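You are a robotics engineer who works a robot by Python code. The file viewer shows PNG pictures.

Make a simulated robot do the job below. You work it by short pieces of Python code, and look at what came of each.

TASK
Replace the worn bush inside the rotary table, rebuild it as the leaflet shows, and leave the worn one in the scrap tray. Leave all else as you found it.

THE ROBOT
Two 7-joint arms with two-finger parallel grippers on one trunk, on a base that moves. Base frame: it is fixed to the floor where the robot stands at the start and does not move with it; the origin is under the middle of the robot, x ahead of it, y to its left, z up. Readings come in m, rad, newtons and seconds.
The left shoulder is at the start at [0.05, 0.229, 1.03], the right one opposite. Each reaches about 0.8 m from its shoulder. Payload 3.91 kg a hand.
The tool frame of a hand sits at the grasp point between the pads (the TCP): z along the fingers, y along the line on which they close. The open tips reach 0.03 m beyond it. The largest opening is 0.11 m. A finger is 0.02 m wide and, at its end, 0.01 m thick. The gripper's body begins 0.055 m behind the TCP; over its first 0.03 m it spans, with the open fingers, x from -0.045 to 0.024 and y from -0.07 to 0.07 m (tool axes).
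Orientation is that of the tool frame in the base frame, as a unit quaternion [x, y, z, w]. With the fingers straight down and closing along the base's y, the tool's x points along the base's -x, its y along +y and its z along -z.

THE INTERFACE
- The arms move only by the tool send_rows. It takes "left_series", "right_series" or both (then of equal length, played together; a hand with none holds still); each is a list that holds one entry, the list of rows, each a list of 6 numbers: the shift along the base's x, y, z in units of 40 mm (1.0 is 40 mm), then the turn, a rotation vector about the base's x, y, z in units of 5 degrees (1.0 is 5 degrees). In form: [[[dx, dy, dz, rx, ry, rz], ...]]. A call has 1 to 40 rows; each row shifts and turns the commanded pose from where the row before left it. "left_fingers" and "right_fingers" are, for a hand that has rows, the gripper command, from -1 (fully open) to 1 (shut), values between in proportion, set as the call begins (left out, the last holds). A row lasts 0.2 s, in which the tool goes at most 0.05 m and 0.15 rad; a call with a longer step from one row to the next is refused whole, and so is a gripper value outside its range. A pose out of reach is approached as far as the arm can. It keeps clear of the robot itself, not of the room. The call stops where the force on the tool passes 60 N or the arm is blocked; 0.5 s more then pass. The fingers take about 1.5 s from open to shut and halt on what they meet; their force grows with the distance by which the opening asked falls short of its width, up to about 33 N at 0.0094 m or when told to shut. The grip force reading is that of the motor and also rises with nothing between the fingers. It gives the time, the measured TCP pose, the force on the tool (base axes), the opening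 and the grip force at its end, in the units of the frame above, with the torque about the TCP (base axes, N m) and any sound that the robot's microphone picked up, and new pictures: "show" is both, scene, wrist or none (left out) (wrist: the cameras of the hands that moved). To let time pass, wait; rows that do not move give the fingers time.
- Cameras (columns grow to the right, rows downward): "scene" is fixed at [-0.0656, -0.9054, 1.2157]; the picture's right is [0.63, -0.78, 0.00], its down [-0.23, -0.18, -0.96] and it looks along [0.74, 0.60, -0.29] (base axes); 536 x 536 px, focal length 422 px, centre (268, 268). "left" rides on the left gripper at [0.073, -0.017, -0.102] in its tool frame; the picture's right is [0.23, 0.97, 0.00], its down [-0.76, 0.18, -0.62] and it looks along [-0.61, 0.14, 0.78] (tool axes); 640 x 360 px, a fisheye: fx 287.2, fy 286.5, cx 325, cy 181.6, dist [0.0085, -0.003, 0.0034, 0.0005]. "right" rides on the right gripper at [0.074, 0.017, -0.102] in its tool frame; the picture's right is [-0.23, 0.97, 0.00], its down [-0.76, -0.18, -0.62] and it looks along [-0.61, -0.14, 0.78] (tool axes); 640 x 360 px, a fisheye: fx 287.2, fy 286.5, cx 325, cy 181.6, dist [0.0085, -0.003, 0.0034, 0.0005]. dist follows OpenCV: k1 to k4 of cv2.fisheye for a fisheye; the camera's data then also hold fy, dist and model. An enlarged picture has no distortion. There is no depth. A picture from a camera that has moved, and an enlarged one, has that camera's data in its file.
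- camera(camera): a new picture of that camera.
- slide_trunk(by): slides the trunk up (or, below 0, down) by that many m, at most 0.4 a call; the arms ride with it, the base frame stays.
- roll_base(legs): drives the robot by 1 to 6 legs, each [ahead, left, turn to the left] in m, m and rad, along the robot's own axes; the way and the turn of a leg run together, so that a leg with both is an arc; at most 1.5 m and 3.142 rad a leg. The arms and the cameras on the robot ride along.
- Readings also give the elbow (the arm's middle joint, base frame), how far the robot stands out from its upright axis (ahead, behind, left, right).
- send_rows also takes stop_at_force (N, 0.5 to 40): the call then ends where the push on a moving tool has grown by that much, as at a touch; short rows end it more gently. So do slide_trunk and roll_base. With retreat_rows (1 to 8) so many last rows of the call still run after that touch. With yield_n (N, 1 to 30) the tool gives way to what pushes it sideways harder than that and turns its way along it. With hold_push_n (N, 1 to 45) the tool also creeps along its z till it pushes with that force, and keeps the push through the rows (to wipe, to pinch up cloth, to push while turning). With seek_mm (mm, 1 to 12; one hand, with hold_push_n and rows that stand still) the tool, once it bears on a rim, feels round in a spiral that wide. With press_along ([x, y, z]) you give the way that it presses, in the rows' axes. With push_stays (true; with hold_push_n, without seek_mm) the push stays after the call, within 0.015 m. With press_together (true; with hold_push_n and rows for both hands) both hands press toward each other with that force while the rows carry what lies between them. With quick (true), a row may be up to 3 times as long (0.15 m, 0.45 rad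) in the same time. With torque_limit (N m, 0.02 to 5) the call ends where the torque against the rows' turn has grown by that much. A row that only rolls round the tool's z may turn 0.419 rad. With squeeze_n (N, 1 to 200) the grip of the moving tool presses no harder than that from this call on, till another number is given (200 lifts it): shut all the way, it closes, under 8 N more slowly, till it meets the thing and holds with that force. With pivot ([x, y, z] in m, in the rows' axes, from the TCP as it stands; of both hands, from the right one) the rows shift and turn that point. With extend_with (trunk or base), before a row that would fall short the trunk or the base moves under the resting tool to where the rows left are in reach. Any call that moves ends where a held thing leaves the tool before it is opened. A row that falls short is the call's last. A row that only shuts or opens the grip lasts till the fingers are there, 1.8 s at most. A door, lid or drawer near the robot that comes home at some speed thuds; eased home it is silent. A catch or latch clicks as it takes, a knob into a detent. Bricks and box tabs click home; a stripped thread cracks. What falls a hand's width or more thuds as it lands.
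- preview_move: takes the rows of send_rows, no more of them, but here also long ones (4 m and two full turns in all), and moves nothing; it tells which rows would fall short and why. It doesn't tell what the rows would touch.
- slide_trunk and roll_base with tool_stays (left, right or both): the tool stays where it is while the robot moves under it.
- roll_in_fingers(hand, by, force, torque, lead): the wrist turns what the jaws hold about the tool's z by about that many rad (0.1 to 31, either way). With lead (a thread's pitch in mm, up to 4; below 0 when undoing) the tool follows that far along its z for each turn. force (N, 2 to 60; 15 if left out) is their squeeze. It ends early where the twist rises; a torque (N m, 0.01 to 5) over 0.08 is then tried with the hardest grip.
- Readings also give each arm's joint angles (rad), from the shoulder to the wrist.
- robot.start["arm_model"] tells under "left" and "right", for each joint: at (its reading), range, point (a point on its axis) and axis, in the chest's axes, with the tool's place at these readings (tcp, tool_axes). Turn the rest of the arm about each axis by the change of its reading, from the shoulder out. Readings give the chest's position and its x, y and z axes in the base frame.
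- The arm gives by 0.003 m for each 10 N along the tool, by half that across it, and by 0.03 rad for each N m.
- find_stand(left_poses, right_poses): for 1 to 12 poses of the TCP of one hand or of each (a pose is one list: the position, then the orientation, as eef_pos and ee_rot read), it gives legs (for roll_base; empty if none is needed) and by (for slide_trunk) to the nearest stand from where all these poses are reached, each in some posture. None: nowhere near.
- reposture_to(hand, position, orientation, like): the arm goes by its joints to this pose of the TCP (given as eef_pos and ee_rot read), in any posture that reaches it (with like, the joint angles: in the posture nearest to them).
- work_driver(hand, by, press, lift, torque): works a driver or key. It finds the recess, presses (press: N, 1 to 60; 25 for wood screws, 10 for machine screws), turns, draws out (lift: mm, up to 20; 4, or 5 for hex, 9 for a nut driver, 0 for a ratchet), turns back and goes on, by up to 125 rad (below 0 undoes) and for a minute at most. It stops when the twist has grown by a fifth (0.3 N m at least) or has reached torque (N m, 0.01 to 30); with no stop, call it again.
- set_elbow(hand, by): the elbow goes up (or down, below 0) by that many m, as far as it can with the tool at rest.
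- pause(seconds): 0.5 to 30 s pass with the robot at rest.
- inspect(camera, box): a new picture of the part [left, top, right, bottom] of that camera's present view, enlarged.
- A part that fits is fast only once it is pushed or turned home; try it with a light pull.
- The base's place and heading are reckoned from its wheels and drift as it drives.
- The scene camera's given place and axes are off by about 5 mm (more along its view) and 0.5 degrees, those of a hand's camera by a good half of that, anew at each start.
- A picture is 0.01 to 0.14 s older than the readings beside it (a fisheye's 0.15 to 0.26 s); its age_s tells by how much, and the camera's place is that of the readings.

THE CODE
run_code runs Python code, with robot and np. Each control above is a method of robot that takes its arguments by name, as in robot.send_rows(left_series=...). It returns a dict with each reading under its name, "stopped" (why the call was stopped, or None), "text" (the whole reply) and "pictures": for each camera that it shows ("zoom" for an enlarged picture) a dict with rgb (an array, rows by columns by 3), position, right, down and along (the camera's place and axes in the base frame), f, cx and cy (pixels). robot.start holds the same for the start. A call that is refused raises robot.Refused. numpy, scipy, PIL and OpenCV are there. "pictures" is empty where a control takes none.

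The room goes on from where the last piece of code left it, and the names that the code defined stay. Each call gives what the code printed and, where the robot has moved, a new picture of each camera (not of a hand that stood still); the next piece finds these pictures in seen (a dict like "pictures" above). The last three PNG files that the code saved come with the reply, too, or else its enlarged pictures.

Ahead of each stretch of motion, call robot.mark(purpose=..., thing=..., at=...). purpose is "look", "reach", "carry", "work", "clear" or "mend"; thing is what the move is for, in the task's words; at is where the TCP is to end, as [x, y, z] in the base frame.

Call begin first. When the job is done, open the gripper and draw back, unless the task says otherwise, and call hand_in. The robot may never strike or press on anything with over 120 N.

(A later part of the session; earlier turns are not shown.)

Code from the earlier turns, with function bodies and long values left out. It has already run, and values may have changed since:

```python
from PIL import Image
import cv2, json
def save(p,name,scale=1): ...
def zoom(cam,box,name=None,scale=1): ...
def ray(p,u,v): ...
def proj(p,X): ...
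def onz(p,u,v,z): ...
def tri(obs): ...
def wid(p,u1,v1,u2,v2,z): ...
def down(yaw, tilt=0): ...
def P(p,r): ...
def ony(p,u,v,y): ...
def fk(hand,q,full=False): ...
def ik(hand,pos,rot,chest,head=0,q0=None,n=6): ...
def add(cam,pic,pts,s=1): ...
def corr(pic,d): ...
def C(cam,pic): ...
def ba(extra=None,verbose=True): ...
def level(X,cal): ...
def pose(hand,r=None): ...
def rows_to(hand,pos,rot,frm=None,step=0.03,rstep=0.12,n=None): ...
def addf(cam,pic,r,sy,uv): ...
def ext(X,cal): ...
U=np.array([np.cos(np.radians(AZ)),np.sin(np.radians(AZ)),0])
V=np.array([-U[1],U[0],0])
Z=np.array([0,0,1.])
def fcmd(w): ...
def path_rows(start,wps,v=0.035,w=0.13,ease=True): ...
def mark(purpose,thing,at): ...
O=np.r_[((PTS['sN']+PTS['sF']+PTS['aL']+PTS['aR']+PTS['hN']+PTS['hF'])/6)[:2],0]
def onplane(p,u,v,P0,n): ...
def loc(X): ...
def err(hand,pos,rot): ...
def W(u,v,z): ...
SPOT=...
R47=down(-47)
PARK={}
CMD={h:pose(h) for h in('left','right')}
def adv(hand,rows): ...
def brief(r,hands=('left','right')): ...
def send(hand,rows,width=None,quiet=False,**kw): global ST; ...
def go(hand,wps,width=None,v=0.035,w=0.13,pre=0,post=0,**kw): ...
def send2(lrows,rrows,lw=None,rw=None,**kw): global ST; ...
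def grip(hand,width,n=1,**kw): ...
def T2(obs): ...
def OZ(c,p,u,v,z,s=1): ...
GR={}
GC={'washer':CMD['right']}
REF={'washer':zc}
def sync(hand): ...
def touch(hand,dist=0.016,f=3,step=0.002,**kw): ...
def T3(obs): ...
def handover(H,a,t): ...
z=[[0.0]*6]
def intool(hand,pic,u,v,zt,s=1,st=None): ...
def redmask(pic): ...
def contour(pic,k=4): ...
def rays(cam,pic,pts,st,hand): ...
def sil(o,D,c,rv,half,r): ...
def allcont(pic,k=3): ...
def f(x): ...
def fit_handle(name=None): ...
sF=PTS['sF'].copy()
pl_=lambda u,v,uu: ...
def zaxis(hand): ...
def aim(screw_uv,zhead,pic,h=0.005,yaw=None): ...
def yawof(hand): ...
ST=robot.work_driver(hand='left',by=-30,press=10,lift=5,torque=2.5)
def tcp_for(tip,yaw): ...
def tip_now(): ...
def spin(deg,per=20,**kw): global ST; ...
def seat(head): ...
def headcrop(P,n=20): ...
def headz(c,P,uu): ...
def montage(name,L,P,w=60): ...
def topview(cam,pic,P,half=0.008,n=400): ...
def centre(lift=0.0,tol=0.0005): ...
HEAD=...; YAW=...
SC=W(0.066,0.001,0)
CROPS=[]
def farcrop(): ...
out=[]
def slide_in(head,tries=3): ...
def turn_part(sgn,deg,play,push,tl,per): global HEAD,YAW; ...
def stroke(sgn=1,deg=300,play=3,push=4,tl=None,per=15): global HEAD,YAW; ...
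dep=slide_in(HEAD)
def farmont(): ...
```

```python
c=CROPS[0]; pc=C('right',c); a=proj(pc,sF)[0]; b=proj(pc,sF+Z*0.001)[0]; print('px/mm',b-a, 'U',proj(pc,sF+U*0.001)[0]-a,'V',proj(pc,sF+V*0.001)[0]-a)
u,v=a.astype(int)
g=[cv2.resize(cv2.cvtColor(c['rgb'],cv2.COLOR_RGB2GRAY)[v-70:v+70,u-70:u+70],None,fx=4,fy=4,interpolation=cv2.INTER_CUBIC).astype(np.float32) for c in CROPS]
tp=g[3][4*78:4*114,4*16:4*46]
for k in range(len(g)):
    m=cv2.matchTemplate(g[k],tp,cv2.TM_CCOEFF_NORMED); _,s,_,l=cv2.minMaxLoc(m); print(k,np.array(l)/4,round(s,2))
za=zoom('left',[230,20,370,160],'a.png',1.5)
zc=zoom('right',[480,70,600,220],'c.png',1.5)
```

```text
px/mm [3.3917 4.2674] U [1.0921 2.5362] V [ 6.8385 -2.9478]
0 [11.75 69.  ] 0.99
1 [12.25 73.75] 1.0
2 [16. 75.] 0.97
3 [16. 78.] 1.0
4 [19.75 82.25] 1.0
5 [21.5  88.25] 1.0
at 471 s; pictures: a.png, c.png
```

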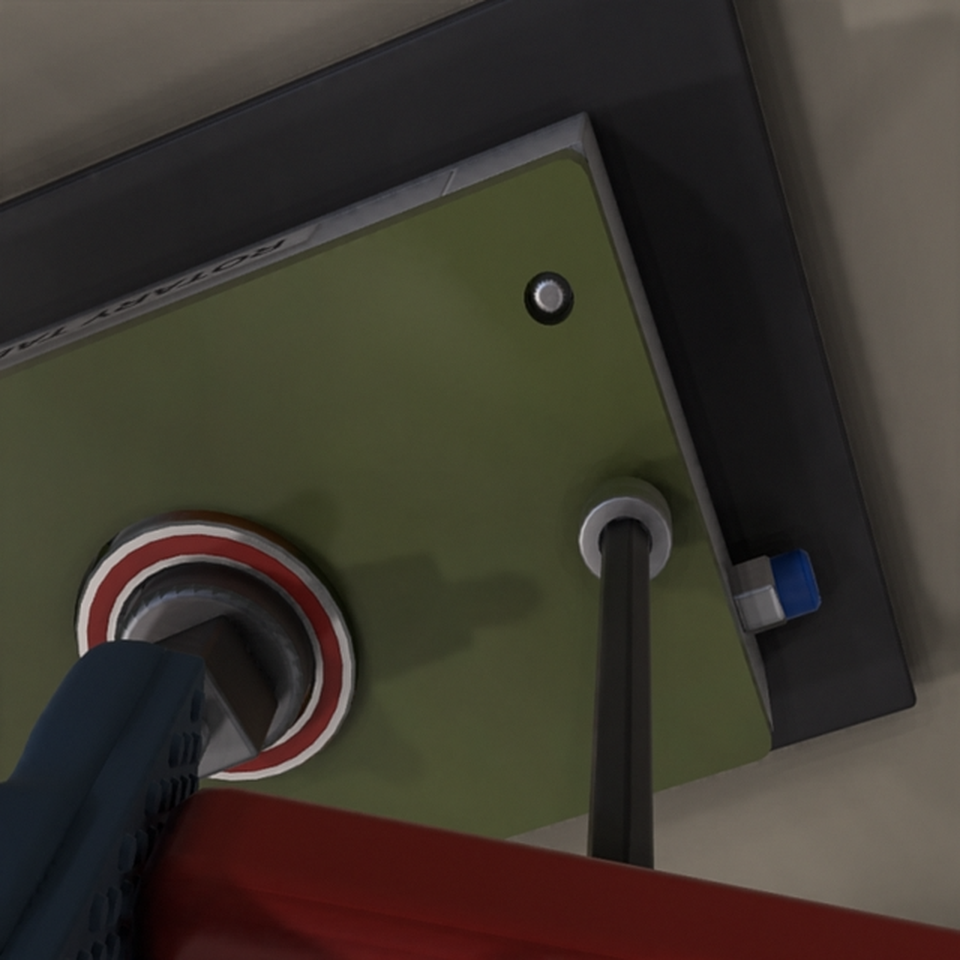

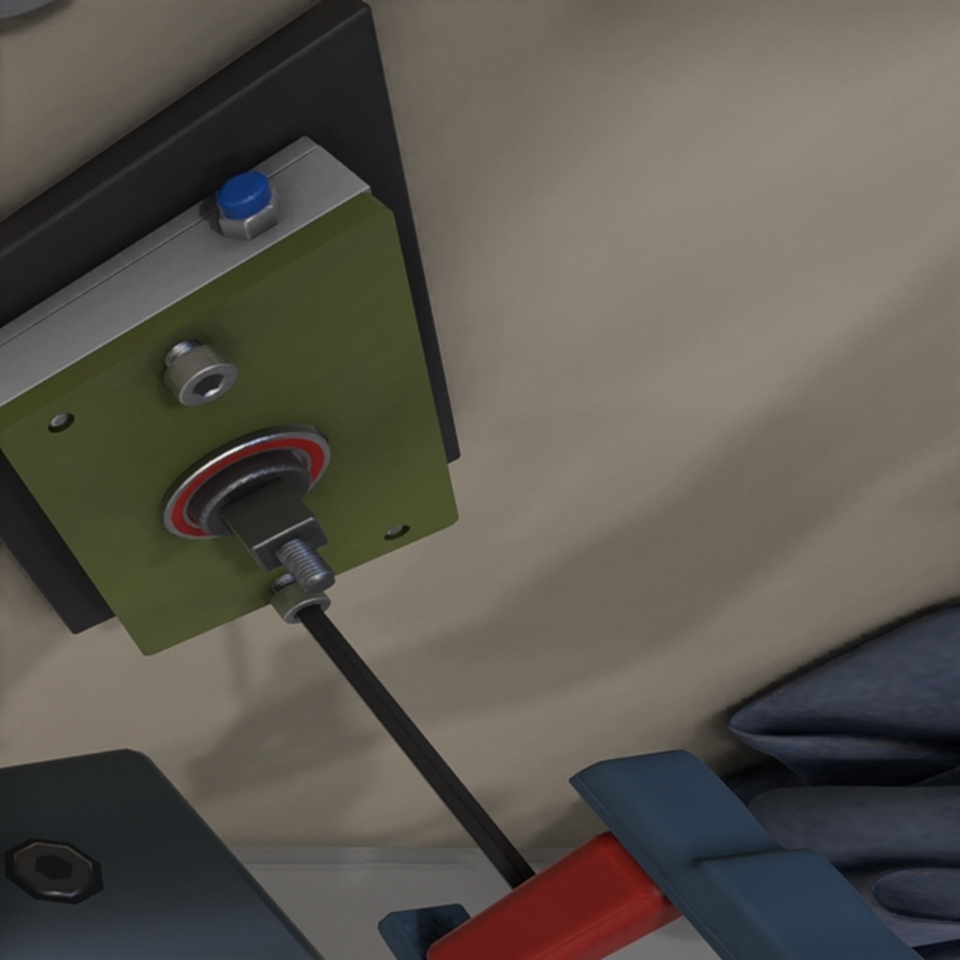

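```python
ok=stroke(deg=180); farcrop()
g=[cv2.resize(cv2.cvtColor(c['rgb'],cv2.COLOR_RGB2GRAY)[v-70:v+70,u-70:u+70],None,fx=4,fy=4,interpolation=cv2.INTER_CUBIC).astype(np.float32) for c in CROPS]
for k in range(len(g)):
    m=cv2.matchTemplate(g[k],tp,cv2.TM_CCOEFF_NORMED); _,s,_,l=cv2.minMaxLoc(m); print(k,np.array(l)/4,round(s,2))
CROPS=CROPS[3:]; farmont()
```

```text
left t 474.8 uvz [ 0.066  -0.0002  0.9644] e [ 1.9  1.7 -2. ] [-0.13  0.1  -0.02] F [ 0.6 -0.  -0.3] T [0.02, 0.02, 0.03] w 0.0791 g 33.2 elb [0.72 0.2  1.13]
left t 476.6 uvz [ 0.0656 -0.0025  0.9587] e [ 1.5 -0.7  0. ] [-0.13  0.1  -0.02] F [-0.8 -0.   0.7] T [-0.02, 0.03, -0.01] w 0.0791 g 33.1 elb [0.71 0.2  1.13]
  >> ["stopped in row 6 (left hand): the force on the tool changed by as much as was asked; the commanded pose now lies on the row's line, as far along as the tool got"]
depth mm 4.2
left t 480.0 uvz [0.0703 0.0037 0.9588] e [ 2.6 -0.3  0. ] [-0.    0.    0.24] F [-0.1 -0.6  1.9] T [-0.04, 0.03, 0.01] w 0.0791 g 32.7 elb [0.71 0.21 1.12]
tip [0.0686 0.0007 0.8361] head 0.8408
0 [11.75 69.  ] 0.99
1 [12.25 73.75] 1.0
2 [16. 75.] 0.97
3 [16. 78.] 1.0
4 [19.75 82.25] 1.0
5 [21.5  88.25] 1.0
6 [24.75 87.25] 0.99
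at 480 s; pictures: scene, a.png
```

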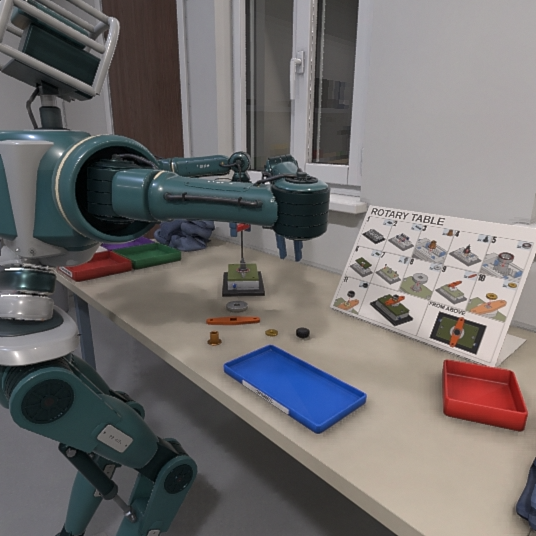

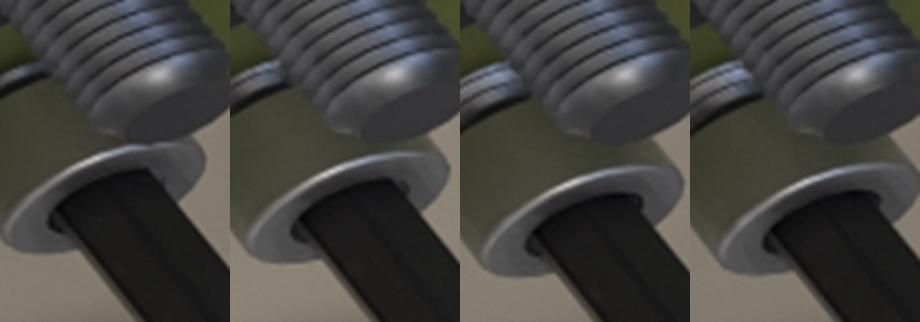

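```python
YAW-=3
mark('clear','far screw of the rotary table',[0.80,0.16,1.0])
go('left',[(tcp_for(SC+Z*0.848,YAW),down(YAW))],v=0.005,quiet=True)
sync('left')
LW=(np.array([0.79,0.17,1.0]),down(-90,25))
R137=down(-137)
hv=W(0.0008,0.0005,0.925)
lrows=path_rows(CMD['left'],[(CMD['left'][0]+Z*0.03,down(YAW)),LW],v=0.03)
rrows=z*4+path_rows(CMD['right'],[(np.array([0.76,-0.24,0.96]),down(-70,3)),(hv,R137)],v=0.03)
n=max(len(rrows),len(lrows))
print(robot.preview_move(right_series=[rrows+z*(n-len(rrows))+rows_to('right',hv-Z*0.075,R137,frm=(hv,R137))],left_series=[lrows+z*(n-len(lrows))+z*3])['text'],len(rrows),len(lrows))
```

```text
every row is in reach 26 11
at 481 s; pictures: scene, left
```

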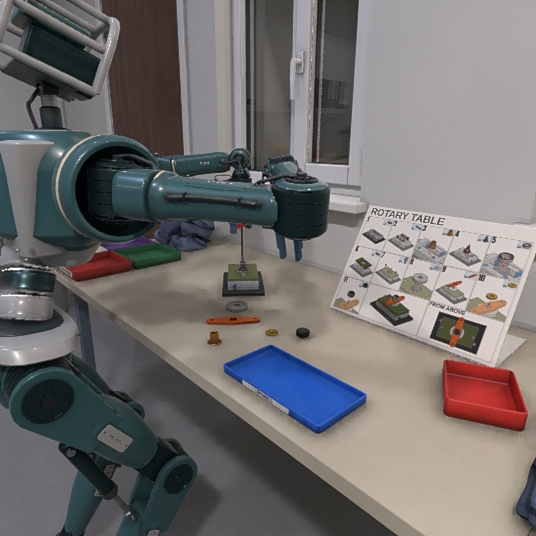

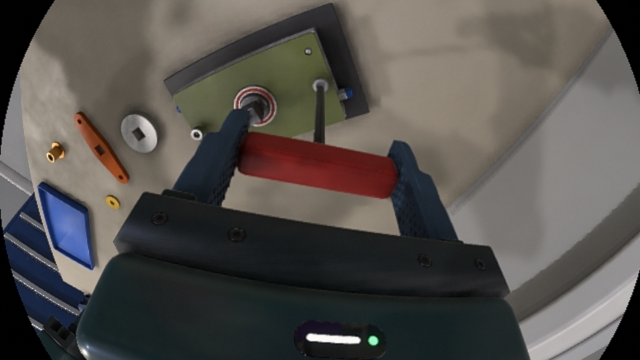

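```python
mark('reach','lid of the rotary table',W(0.0008,0.0005,0.852))
send2(lrows,rrows,rw=0.106)
za=zoom('right',[200,0,440,200],'a.png',2); ST_a=ST
zb=zoom('scene',[208,230,278,300],'b.png',1.5)
```

```text
left t 487.0 uvz [0.1243 0.2228 0.9991] e [-1.  -0.7 -0.9] [ 0.48 -0.23 -0.04] F [0.4 0.2 0.1] T [0.03, -0.01, 0.01] w 0.0791 g 33.5 elb [0.57 0.45 1.11]
right t 487.0 uvz [-0.0009  0.0024  0.9227] e [-1.7  1.9 -2.3] [0.06 0.47 0.28] F [0.3 0.2 0.4] T [0.0, 0.01, 0.0] w 0.106 g 0.1 elb [ 0.64 -0.29  1.09]
at 487 s; pictures: scene, right, left, a.png, b.png
```

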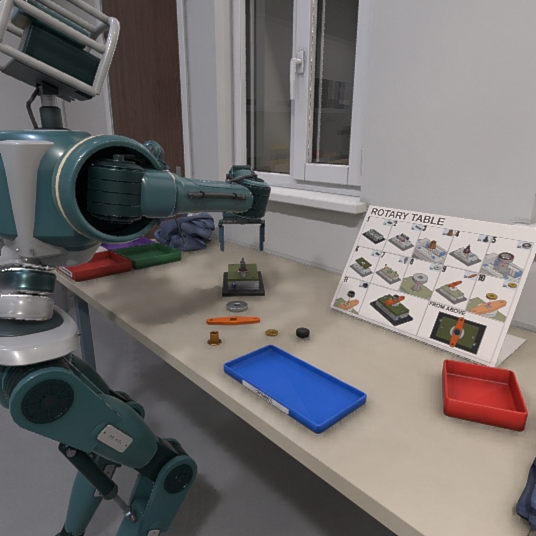

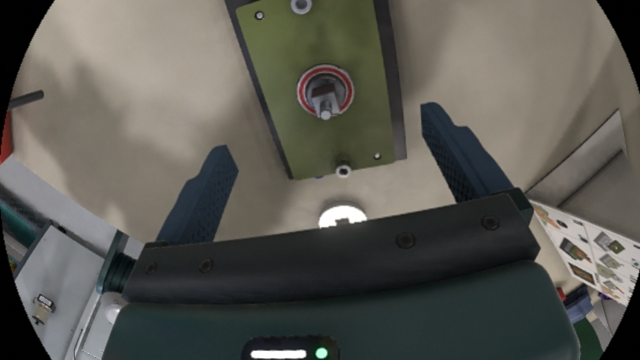

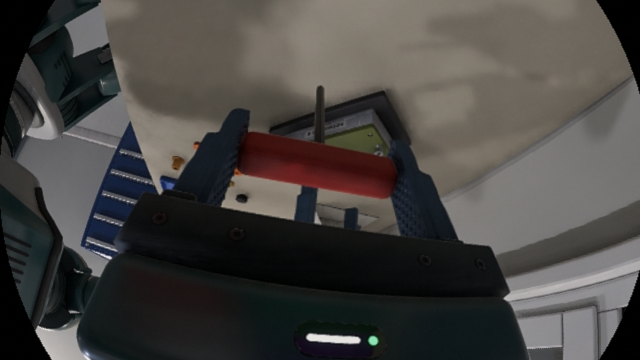

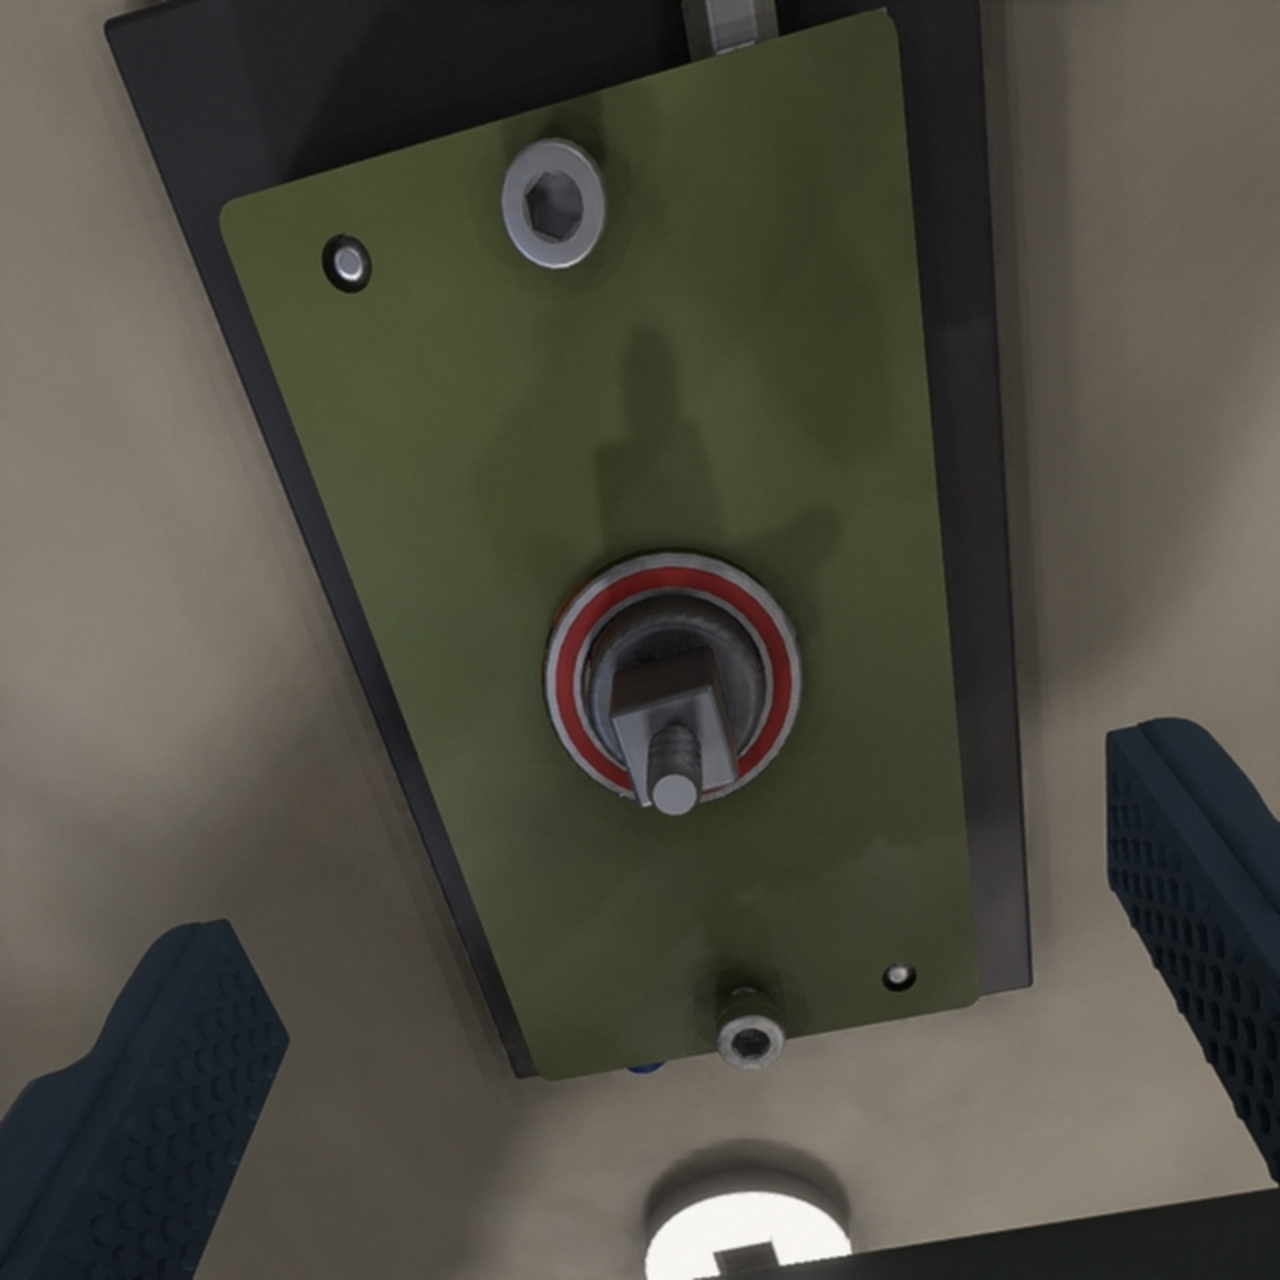

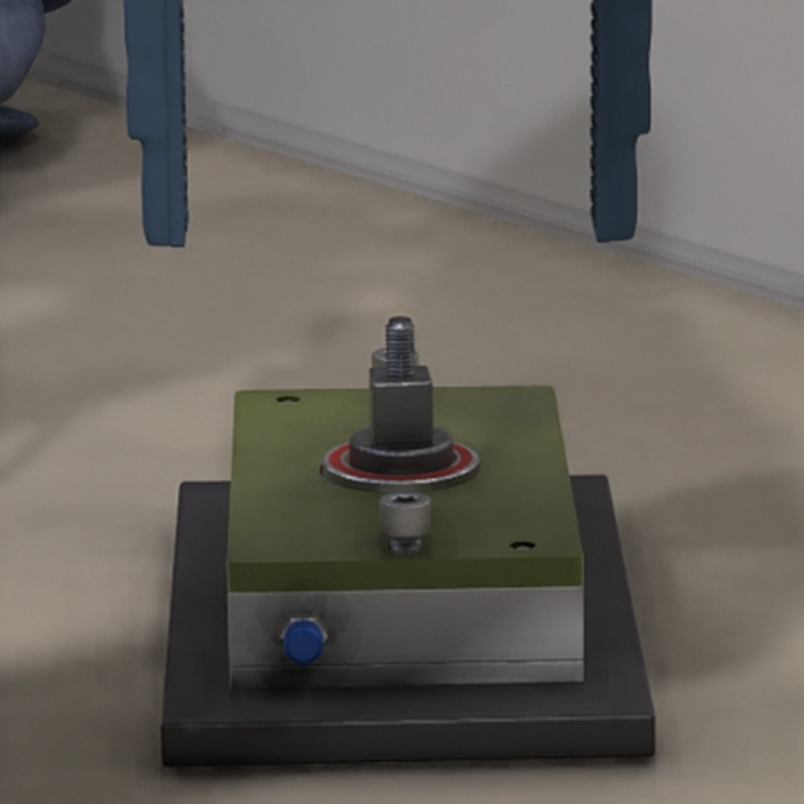

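```python
a=OZ('right',za,347,264,0.8286,2);b=OZ('right',za,899,977,0.8286,2);print(a,b,(a+b)/2,np.linalg.norm(a-b),np.degrees(np.arctan2(*(a-b)[1::-1])),np.degrees(np.arctan2(0.0297,0.0654)))
print('stud',OZ('right',za,675,794,0.8705,2))
def settle(hand,tgt,rot,gain=0.7,v=0.004,**kw):
    """last stretch: aim so that the measured TCP ends at tgt, using the error seen now"""
    e=pose(hand)[0]-CMD[hand][0]; CMD[hand]=(CMD[hand][0]+gain*e,CMD[hand][1])
    return go(hand,[(tgt,rot)],v=v,**kw)
tgt=W(0.0005,0.0,0.8525)
settle('right',tgt+Z*0.01,R137,v=0.02)
settle('right',tgt,R137,gain=0.5)
zb=zoom('scene',[213,240,273,300],'b.png',2)
```

```text
[0.0647 0.0317 0.8286] [-0.0654 -0.0277  0.8286] [-0.0004  0.002   0.8286] 0.1430187749912577 24.54010523734163 24.42414981075489
stud [0.0002 0.0014 0.8705]
right t 488.6 uvz [ 0.0012 -0.0001  0.8633] e [ 0.7 -0.1  0.8] [0.27 0.38 0.18] F [ 0.3  0.2 -0.7] T [0.03, 0.0, 0.0] w 0.106 g 0.2 elb [ 0.64 -0.28  1.06]
right t 489.9 uvz [ 0.0013 -0.0016  0.8516] e [ 0.8 -1.6 -0.9] [0.13 0.32 0.18] F [-0.3  0.6 -0.3] T [0.0, -0.02, 0.06] w 0.106 g 0.1 elb [ 0.63 -0.28  1.06]
at 490 s; pictures: scene, right, b.png
```

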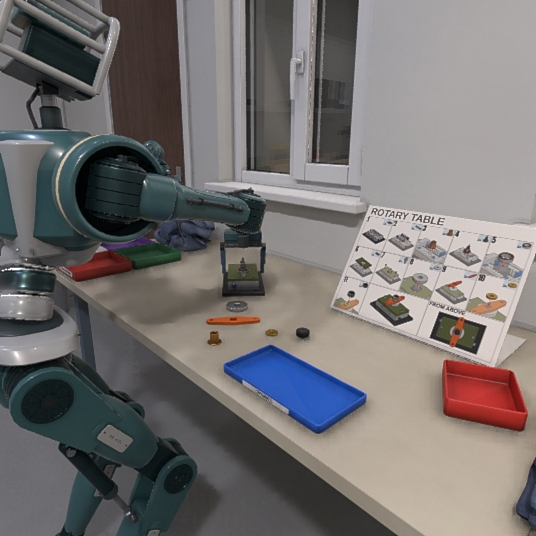

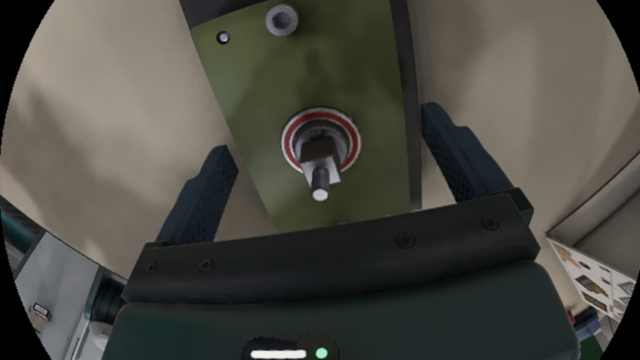

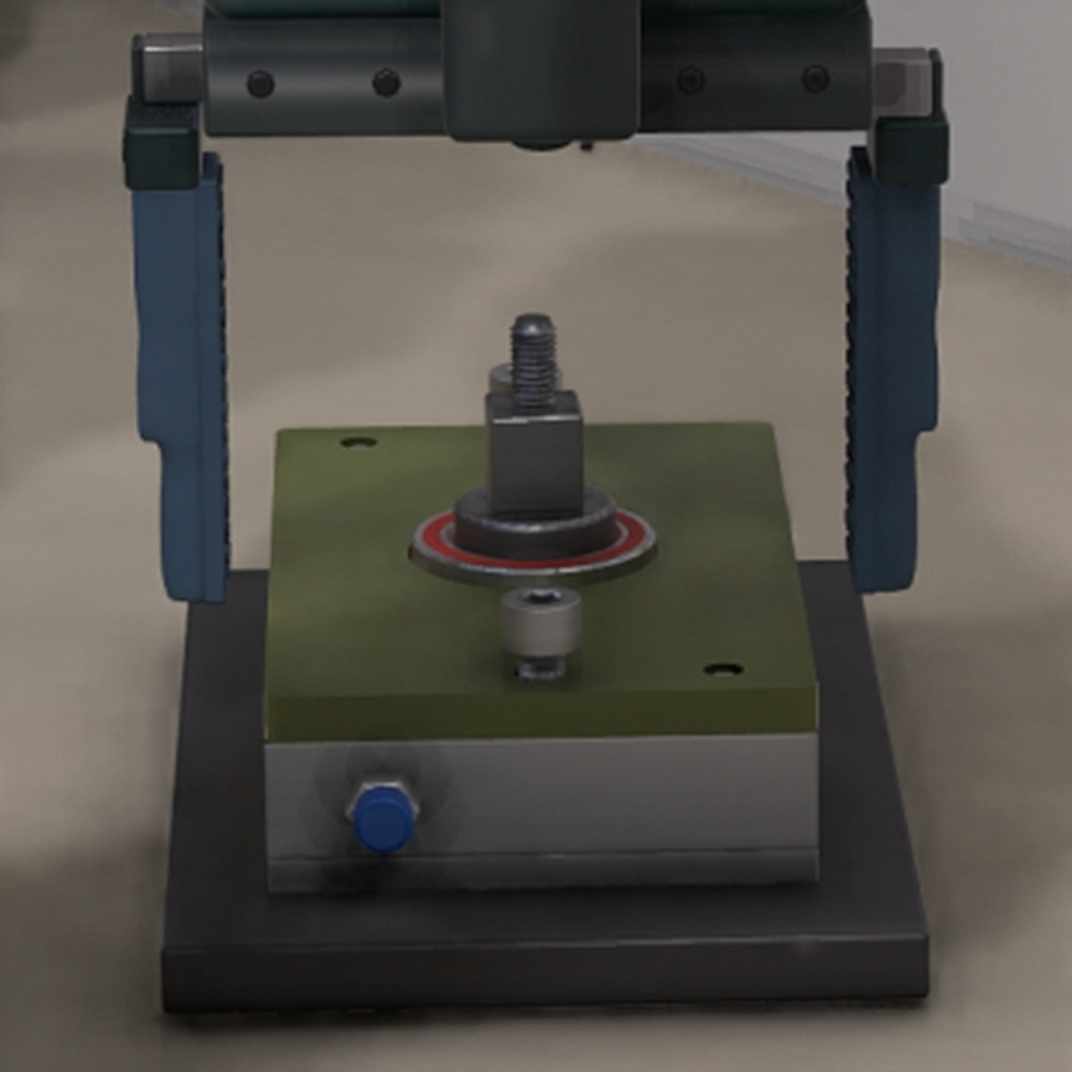

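```python
sc=C('scene',zb)
pl_=lambda u,v,uu: loc(onplane(sc,u/2,v/2,O+U*uu,U)).round(4)
print(pl_(225,603,-0.0087),pl_(856,593,-0.0087),'lid bottom',pl_(266,744,-0.075),pl_(816,733,-0.075))
```

```text
[-0.0087  0.052   0.8228] [-0.0087 -0.0548  0.8229] lid bottom [-0.075   0.0441  0.8204] [-0.075  -0.0444  0.8208]
at 490 s; pictures: none, as the robot has not moved
```

```python
go('right',[(CMD['right'][0]+V*0.0008,R137)],quiet=True)
grip('right',0.0,n=4,squeeze_n=25)
GR['lid']=pose('right'); GC['lid']=CMD['right']
REF['lid']=zoom('right',[180,0,440,240])
mark('carry','lid of the rotary table',W(*SPOT['lid'],0.813))
p0=CMD['right'][0]
go('right',[(p0+Z*0.014,R137)],v=0.003,stop_at_force=15)
zb=zoom('scene',[213,240,273,300],'b.png',2)
zc=zoom('right',[180,0,440,240],'c.png',1.5)
```

```text
right t 492.0 uvz [-0.0009  0.0005  0.8518] e [-1.4 -0.3 -0.7] [0.13 0.32 0.18] F [ 0.1  0.1 -0.3] T [-0.01, 0.0, -0.01] w 0.0894 g 22.3 elb [ 0.63 -0.28  1.06]
right t 493.7 uvz [0.0002 0.0011 0.8664] e [-0.3  0.3 -0.1] [0.13 0.32 0.18] F [ 0.6  1.2 -2.3] T [0.01, 0.0, 0.0] w 0.0894 g 22.4 elb [ 0.63 -0.29  1.07]
at 494 s; pictures: scene, right, b.png, c.png
```

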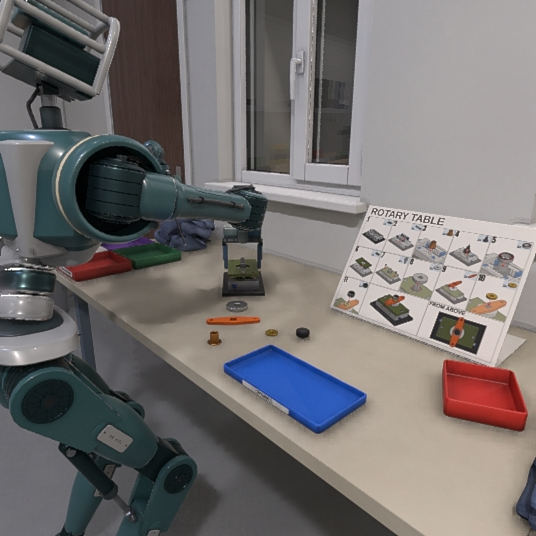

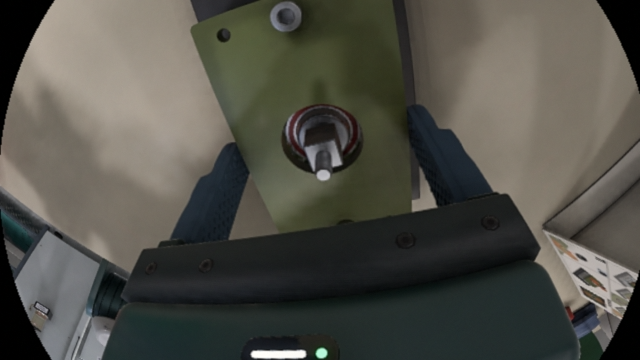

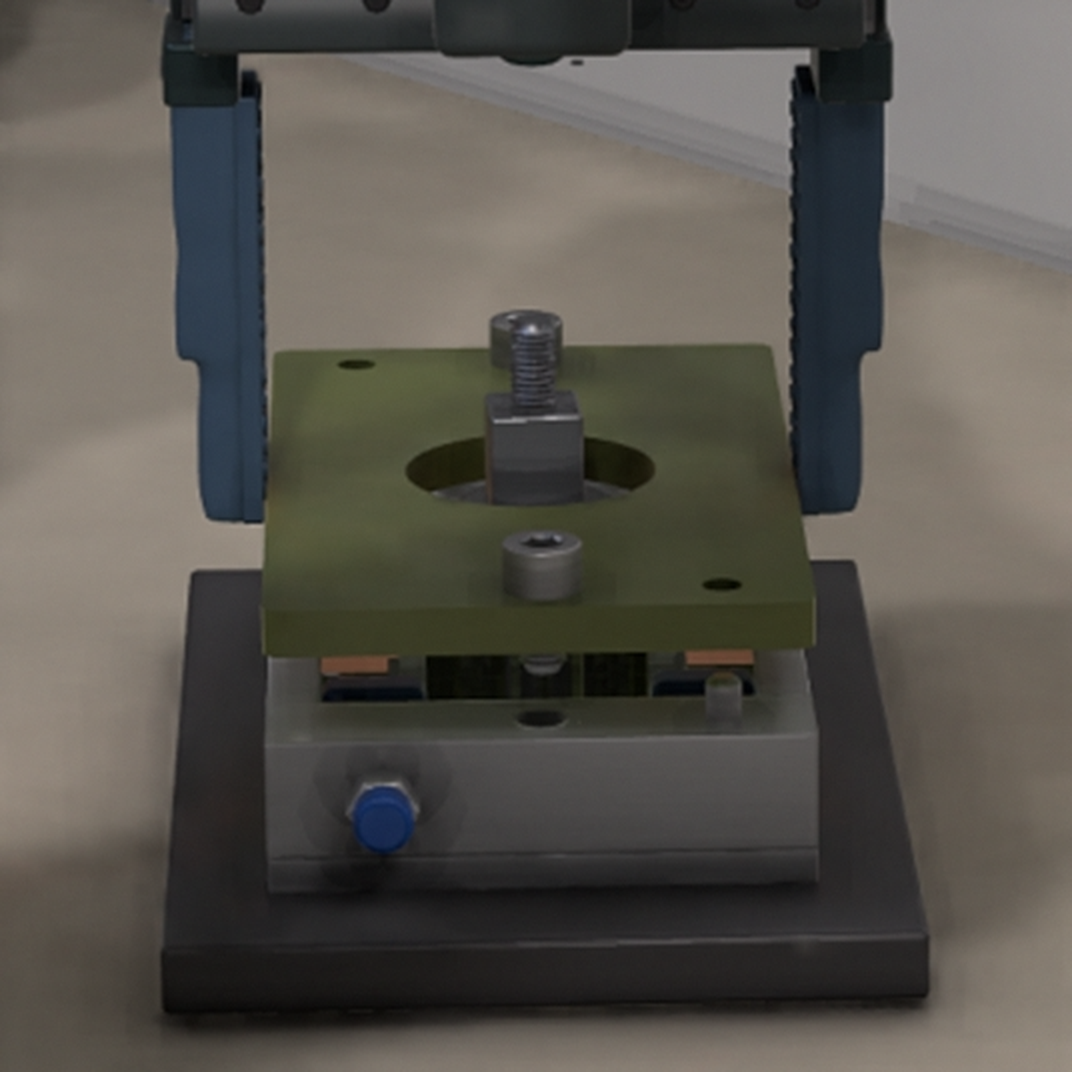

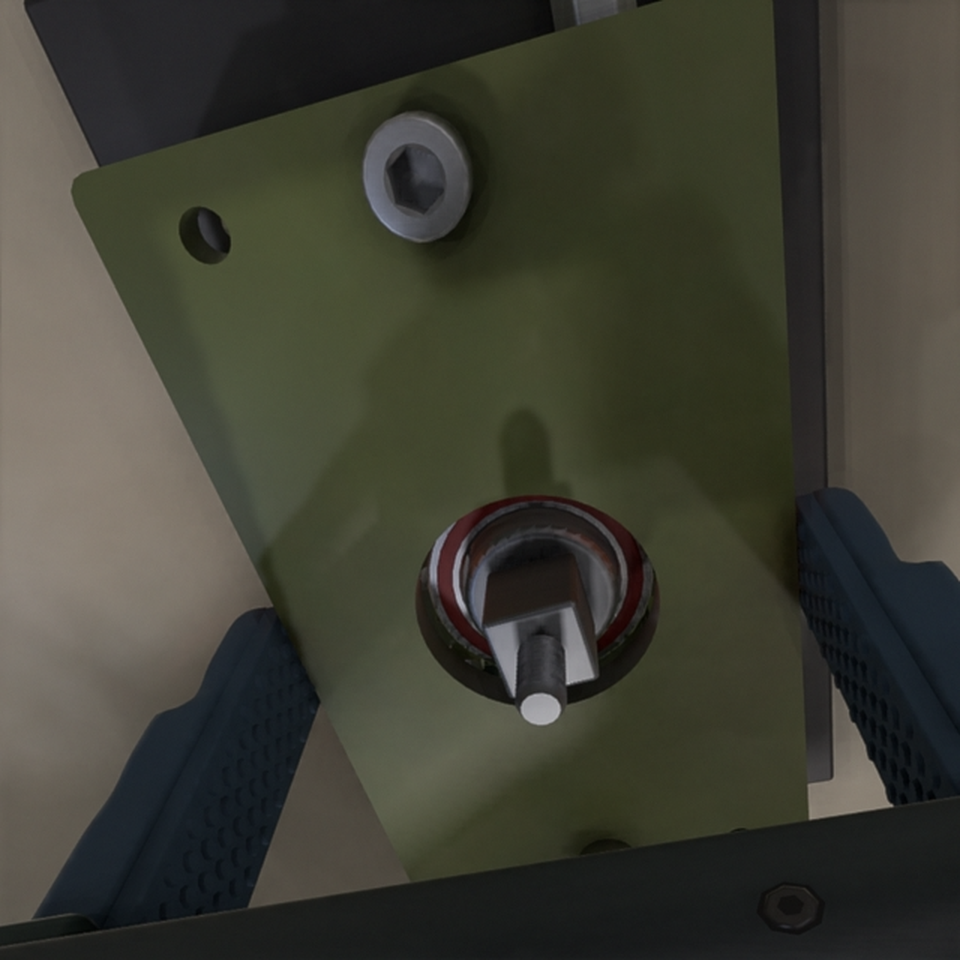

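```python
REF['lid_up']=(zb,zc,pose('right'))
print(loc(onz(C('scene',seen['scene']),331,307,0.78)))
go('right',[(p0+Z*0.07,R137),(W(-0.06,-0.035,0.925),R137),(W(-0.17,-0.1,0.89),R137),(W(*SPOT['lid'],0.86),R137),(W(*SPOT['lid'],0.829),R137)],v=0.022)
touch('right',0.022,f=5)
PARK['lid']=pose('right'); REF['lid_park']=zoom('right',[180,0,440,240],'c.png',1.5)
zb=zoom('scene',[213,240,273,300],'b.png',2)
zoom('scene',[255,270,325,340],'a.png',1.5)
```

```text
[-0.1821 -0.2347  0.78  ]
right t 497.7 uvz [-0.2019 -0.1047  0.8278] e [-1.9  0.3 -1.2] [0.27 0.38 0.18] F [-0.2 -0.1 -3.4] T [0.0, 0.0, 0.01] w 0.0894 g 22.7 elb [ 0.54 -0.48  1.05]
right t 500.4 uvz [-0.2    -0.1045  0.8113] e [0.  0.5 0. ] [0.13 0.32 0.18] F [-0.3 -0.2 -2.3] T [-0.04, 0.03, 0.02] w 0.0894 g 22.8 elb [ 0.54 -0.48  1.04]
  >> ["stopped in row 11 (right hand): the force on the tool changed by as much as was asked; the commanded pose now lies on the row's line, as far along as the tool got"]
at 500 s; pictures: scene, right, c.png, b.png, a.png
```

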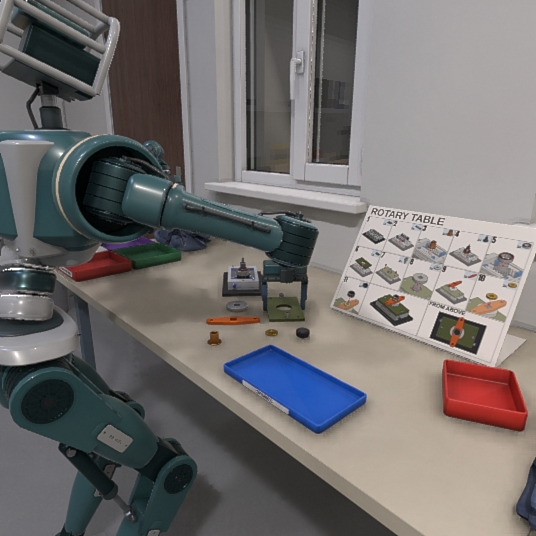

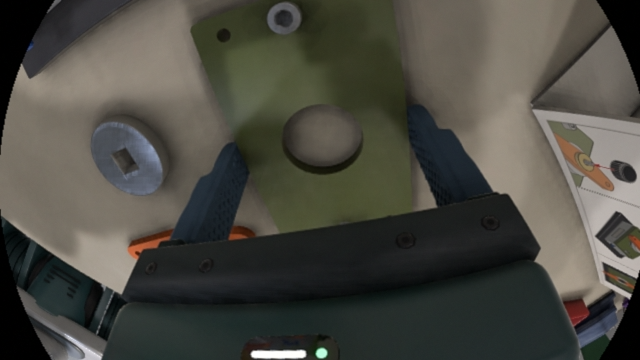

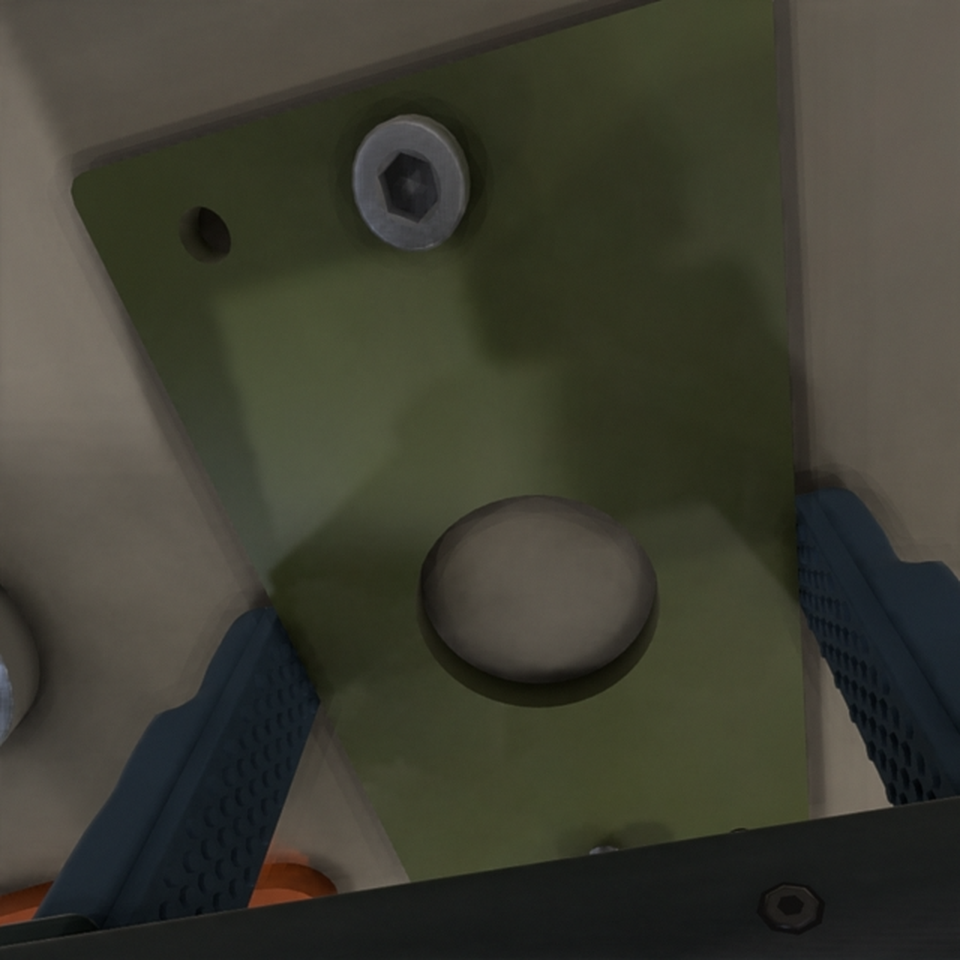

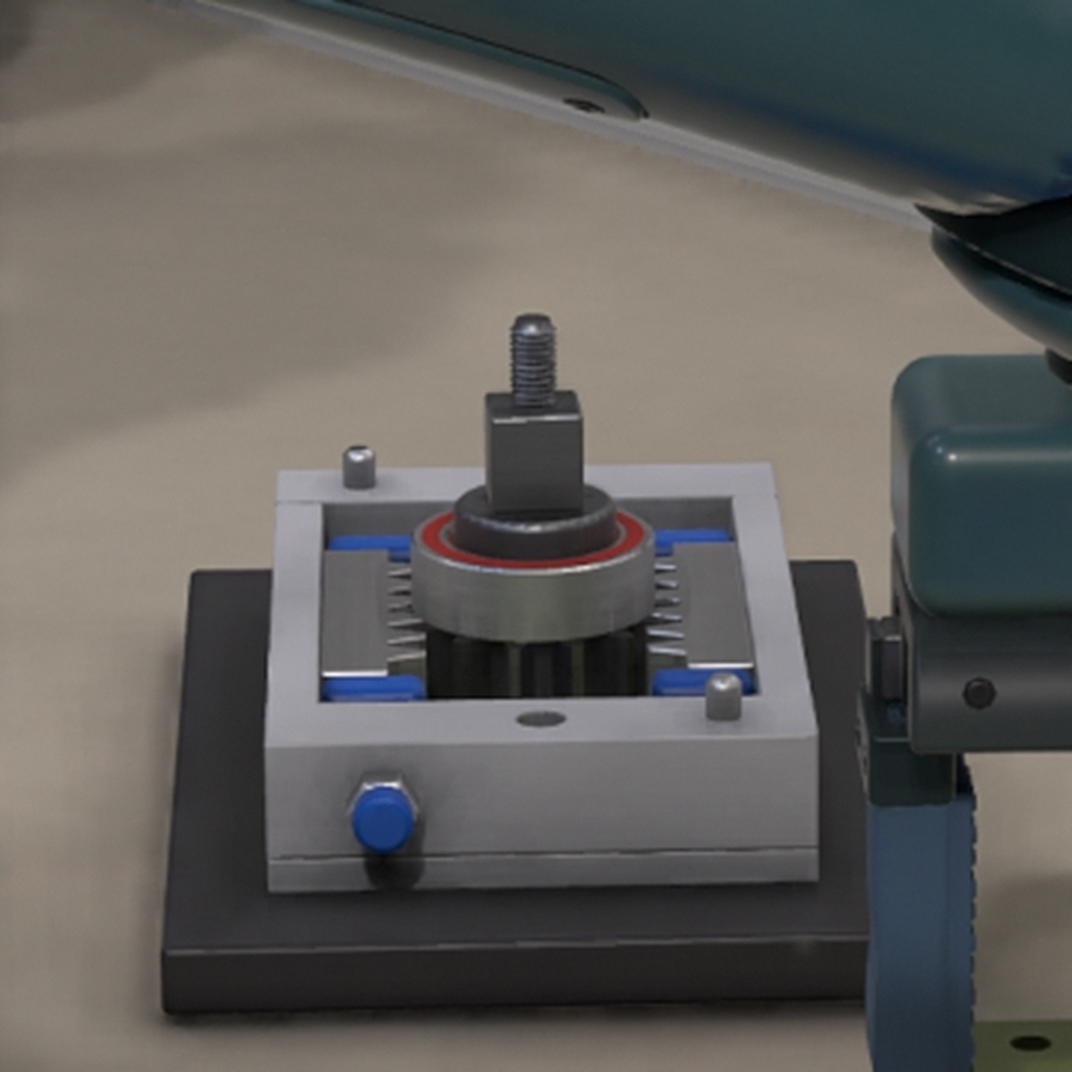

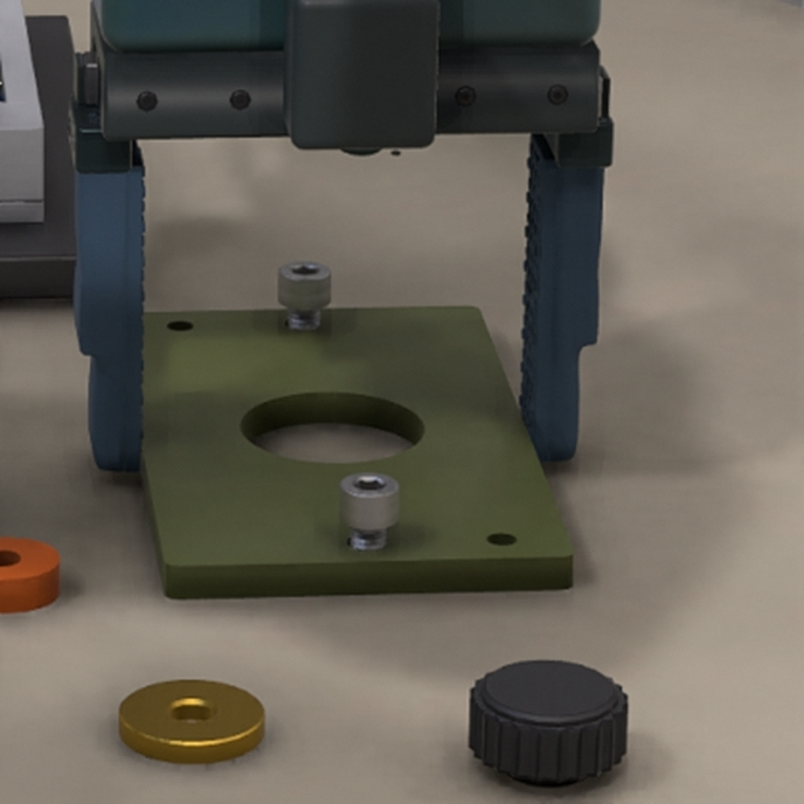

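```python
mark('clear','lid of the rotary table',W(*SPOT['lid'],0.86))
grip('right',0.104)
hv=W(0.001,0.0,0.925)
mark('reach','pinion of the rotary table',W(0.001,0,0.869))
rows=path_rows(CMD['right'],[(W(*SPOT['lid'],0.865),R137),(W(-0.09,-0.05,0.92),down(-90)),(hv,R47)],v=0.03)
send('right',rows[:4],quiet=True)
send('right',rows[4:],0.034)
za=zoom('right',[200,0,440,200],'a.png',2); REF['open_top']=za
zb=zoom('right',[270,50,380,160],'b.png',2); REF['mesh']=zb
```

```text
right t 501.0 uvz [-0.2002 -0.1037  0.8131] e [-0.2  1.3  1.8] [0.13 0.32 0.18] F [ 0.5 -0.8 -0.2] T [-0.01, 0.01, 0.0] w 0.1037 g 0.0 elb [ 0.54 -0.48  1.04]
right t 505.2 uvz [0.0013 0.0018 0.9252] e [0.3 1.8 0.2] [-0.5   0.28 -0.03] F [0.1 0.3 0. ] T [0.0, 0.02, 0.02] w 0.0339 g 0.0 elb [ 0.64 -0.29  1.11]
at 505 s; pictures: scene, right, a.png, b.png
```

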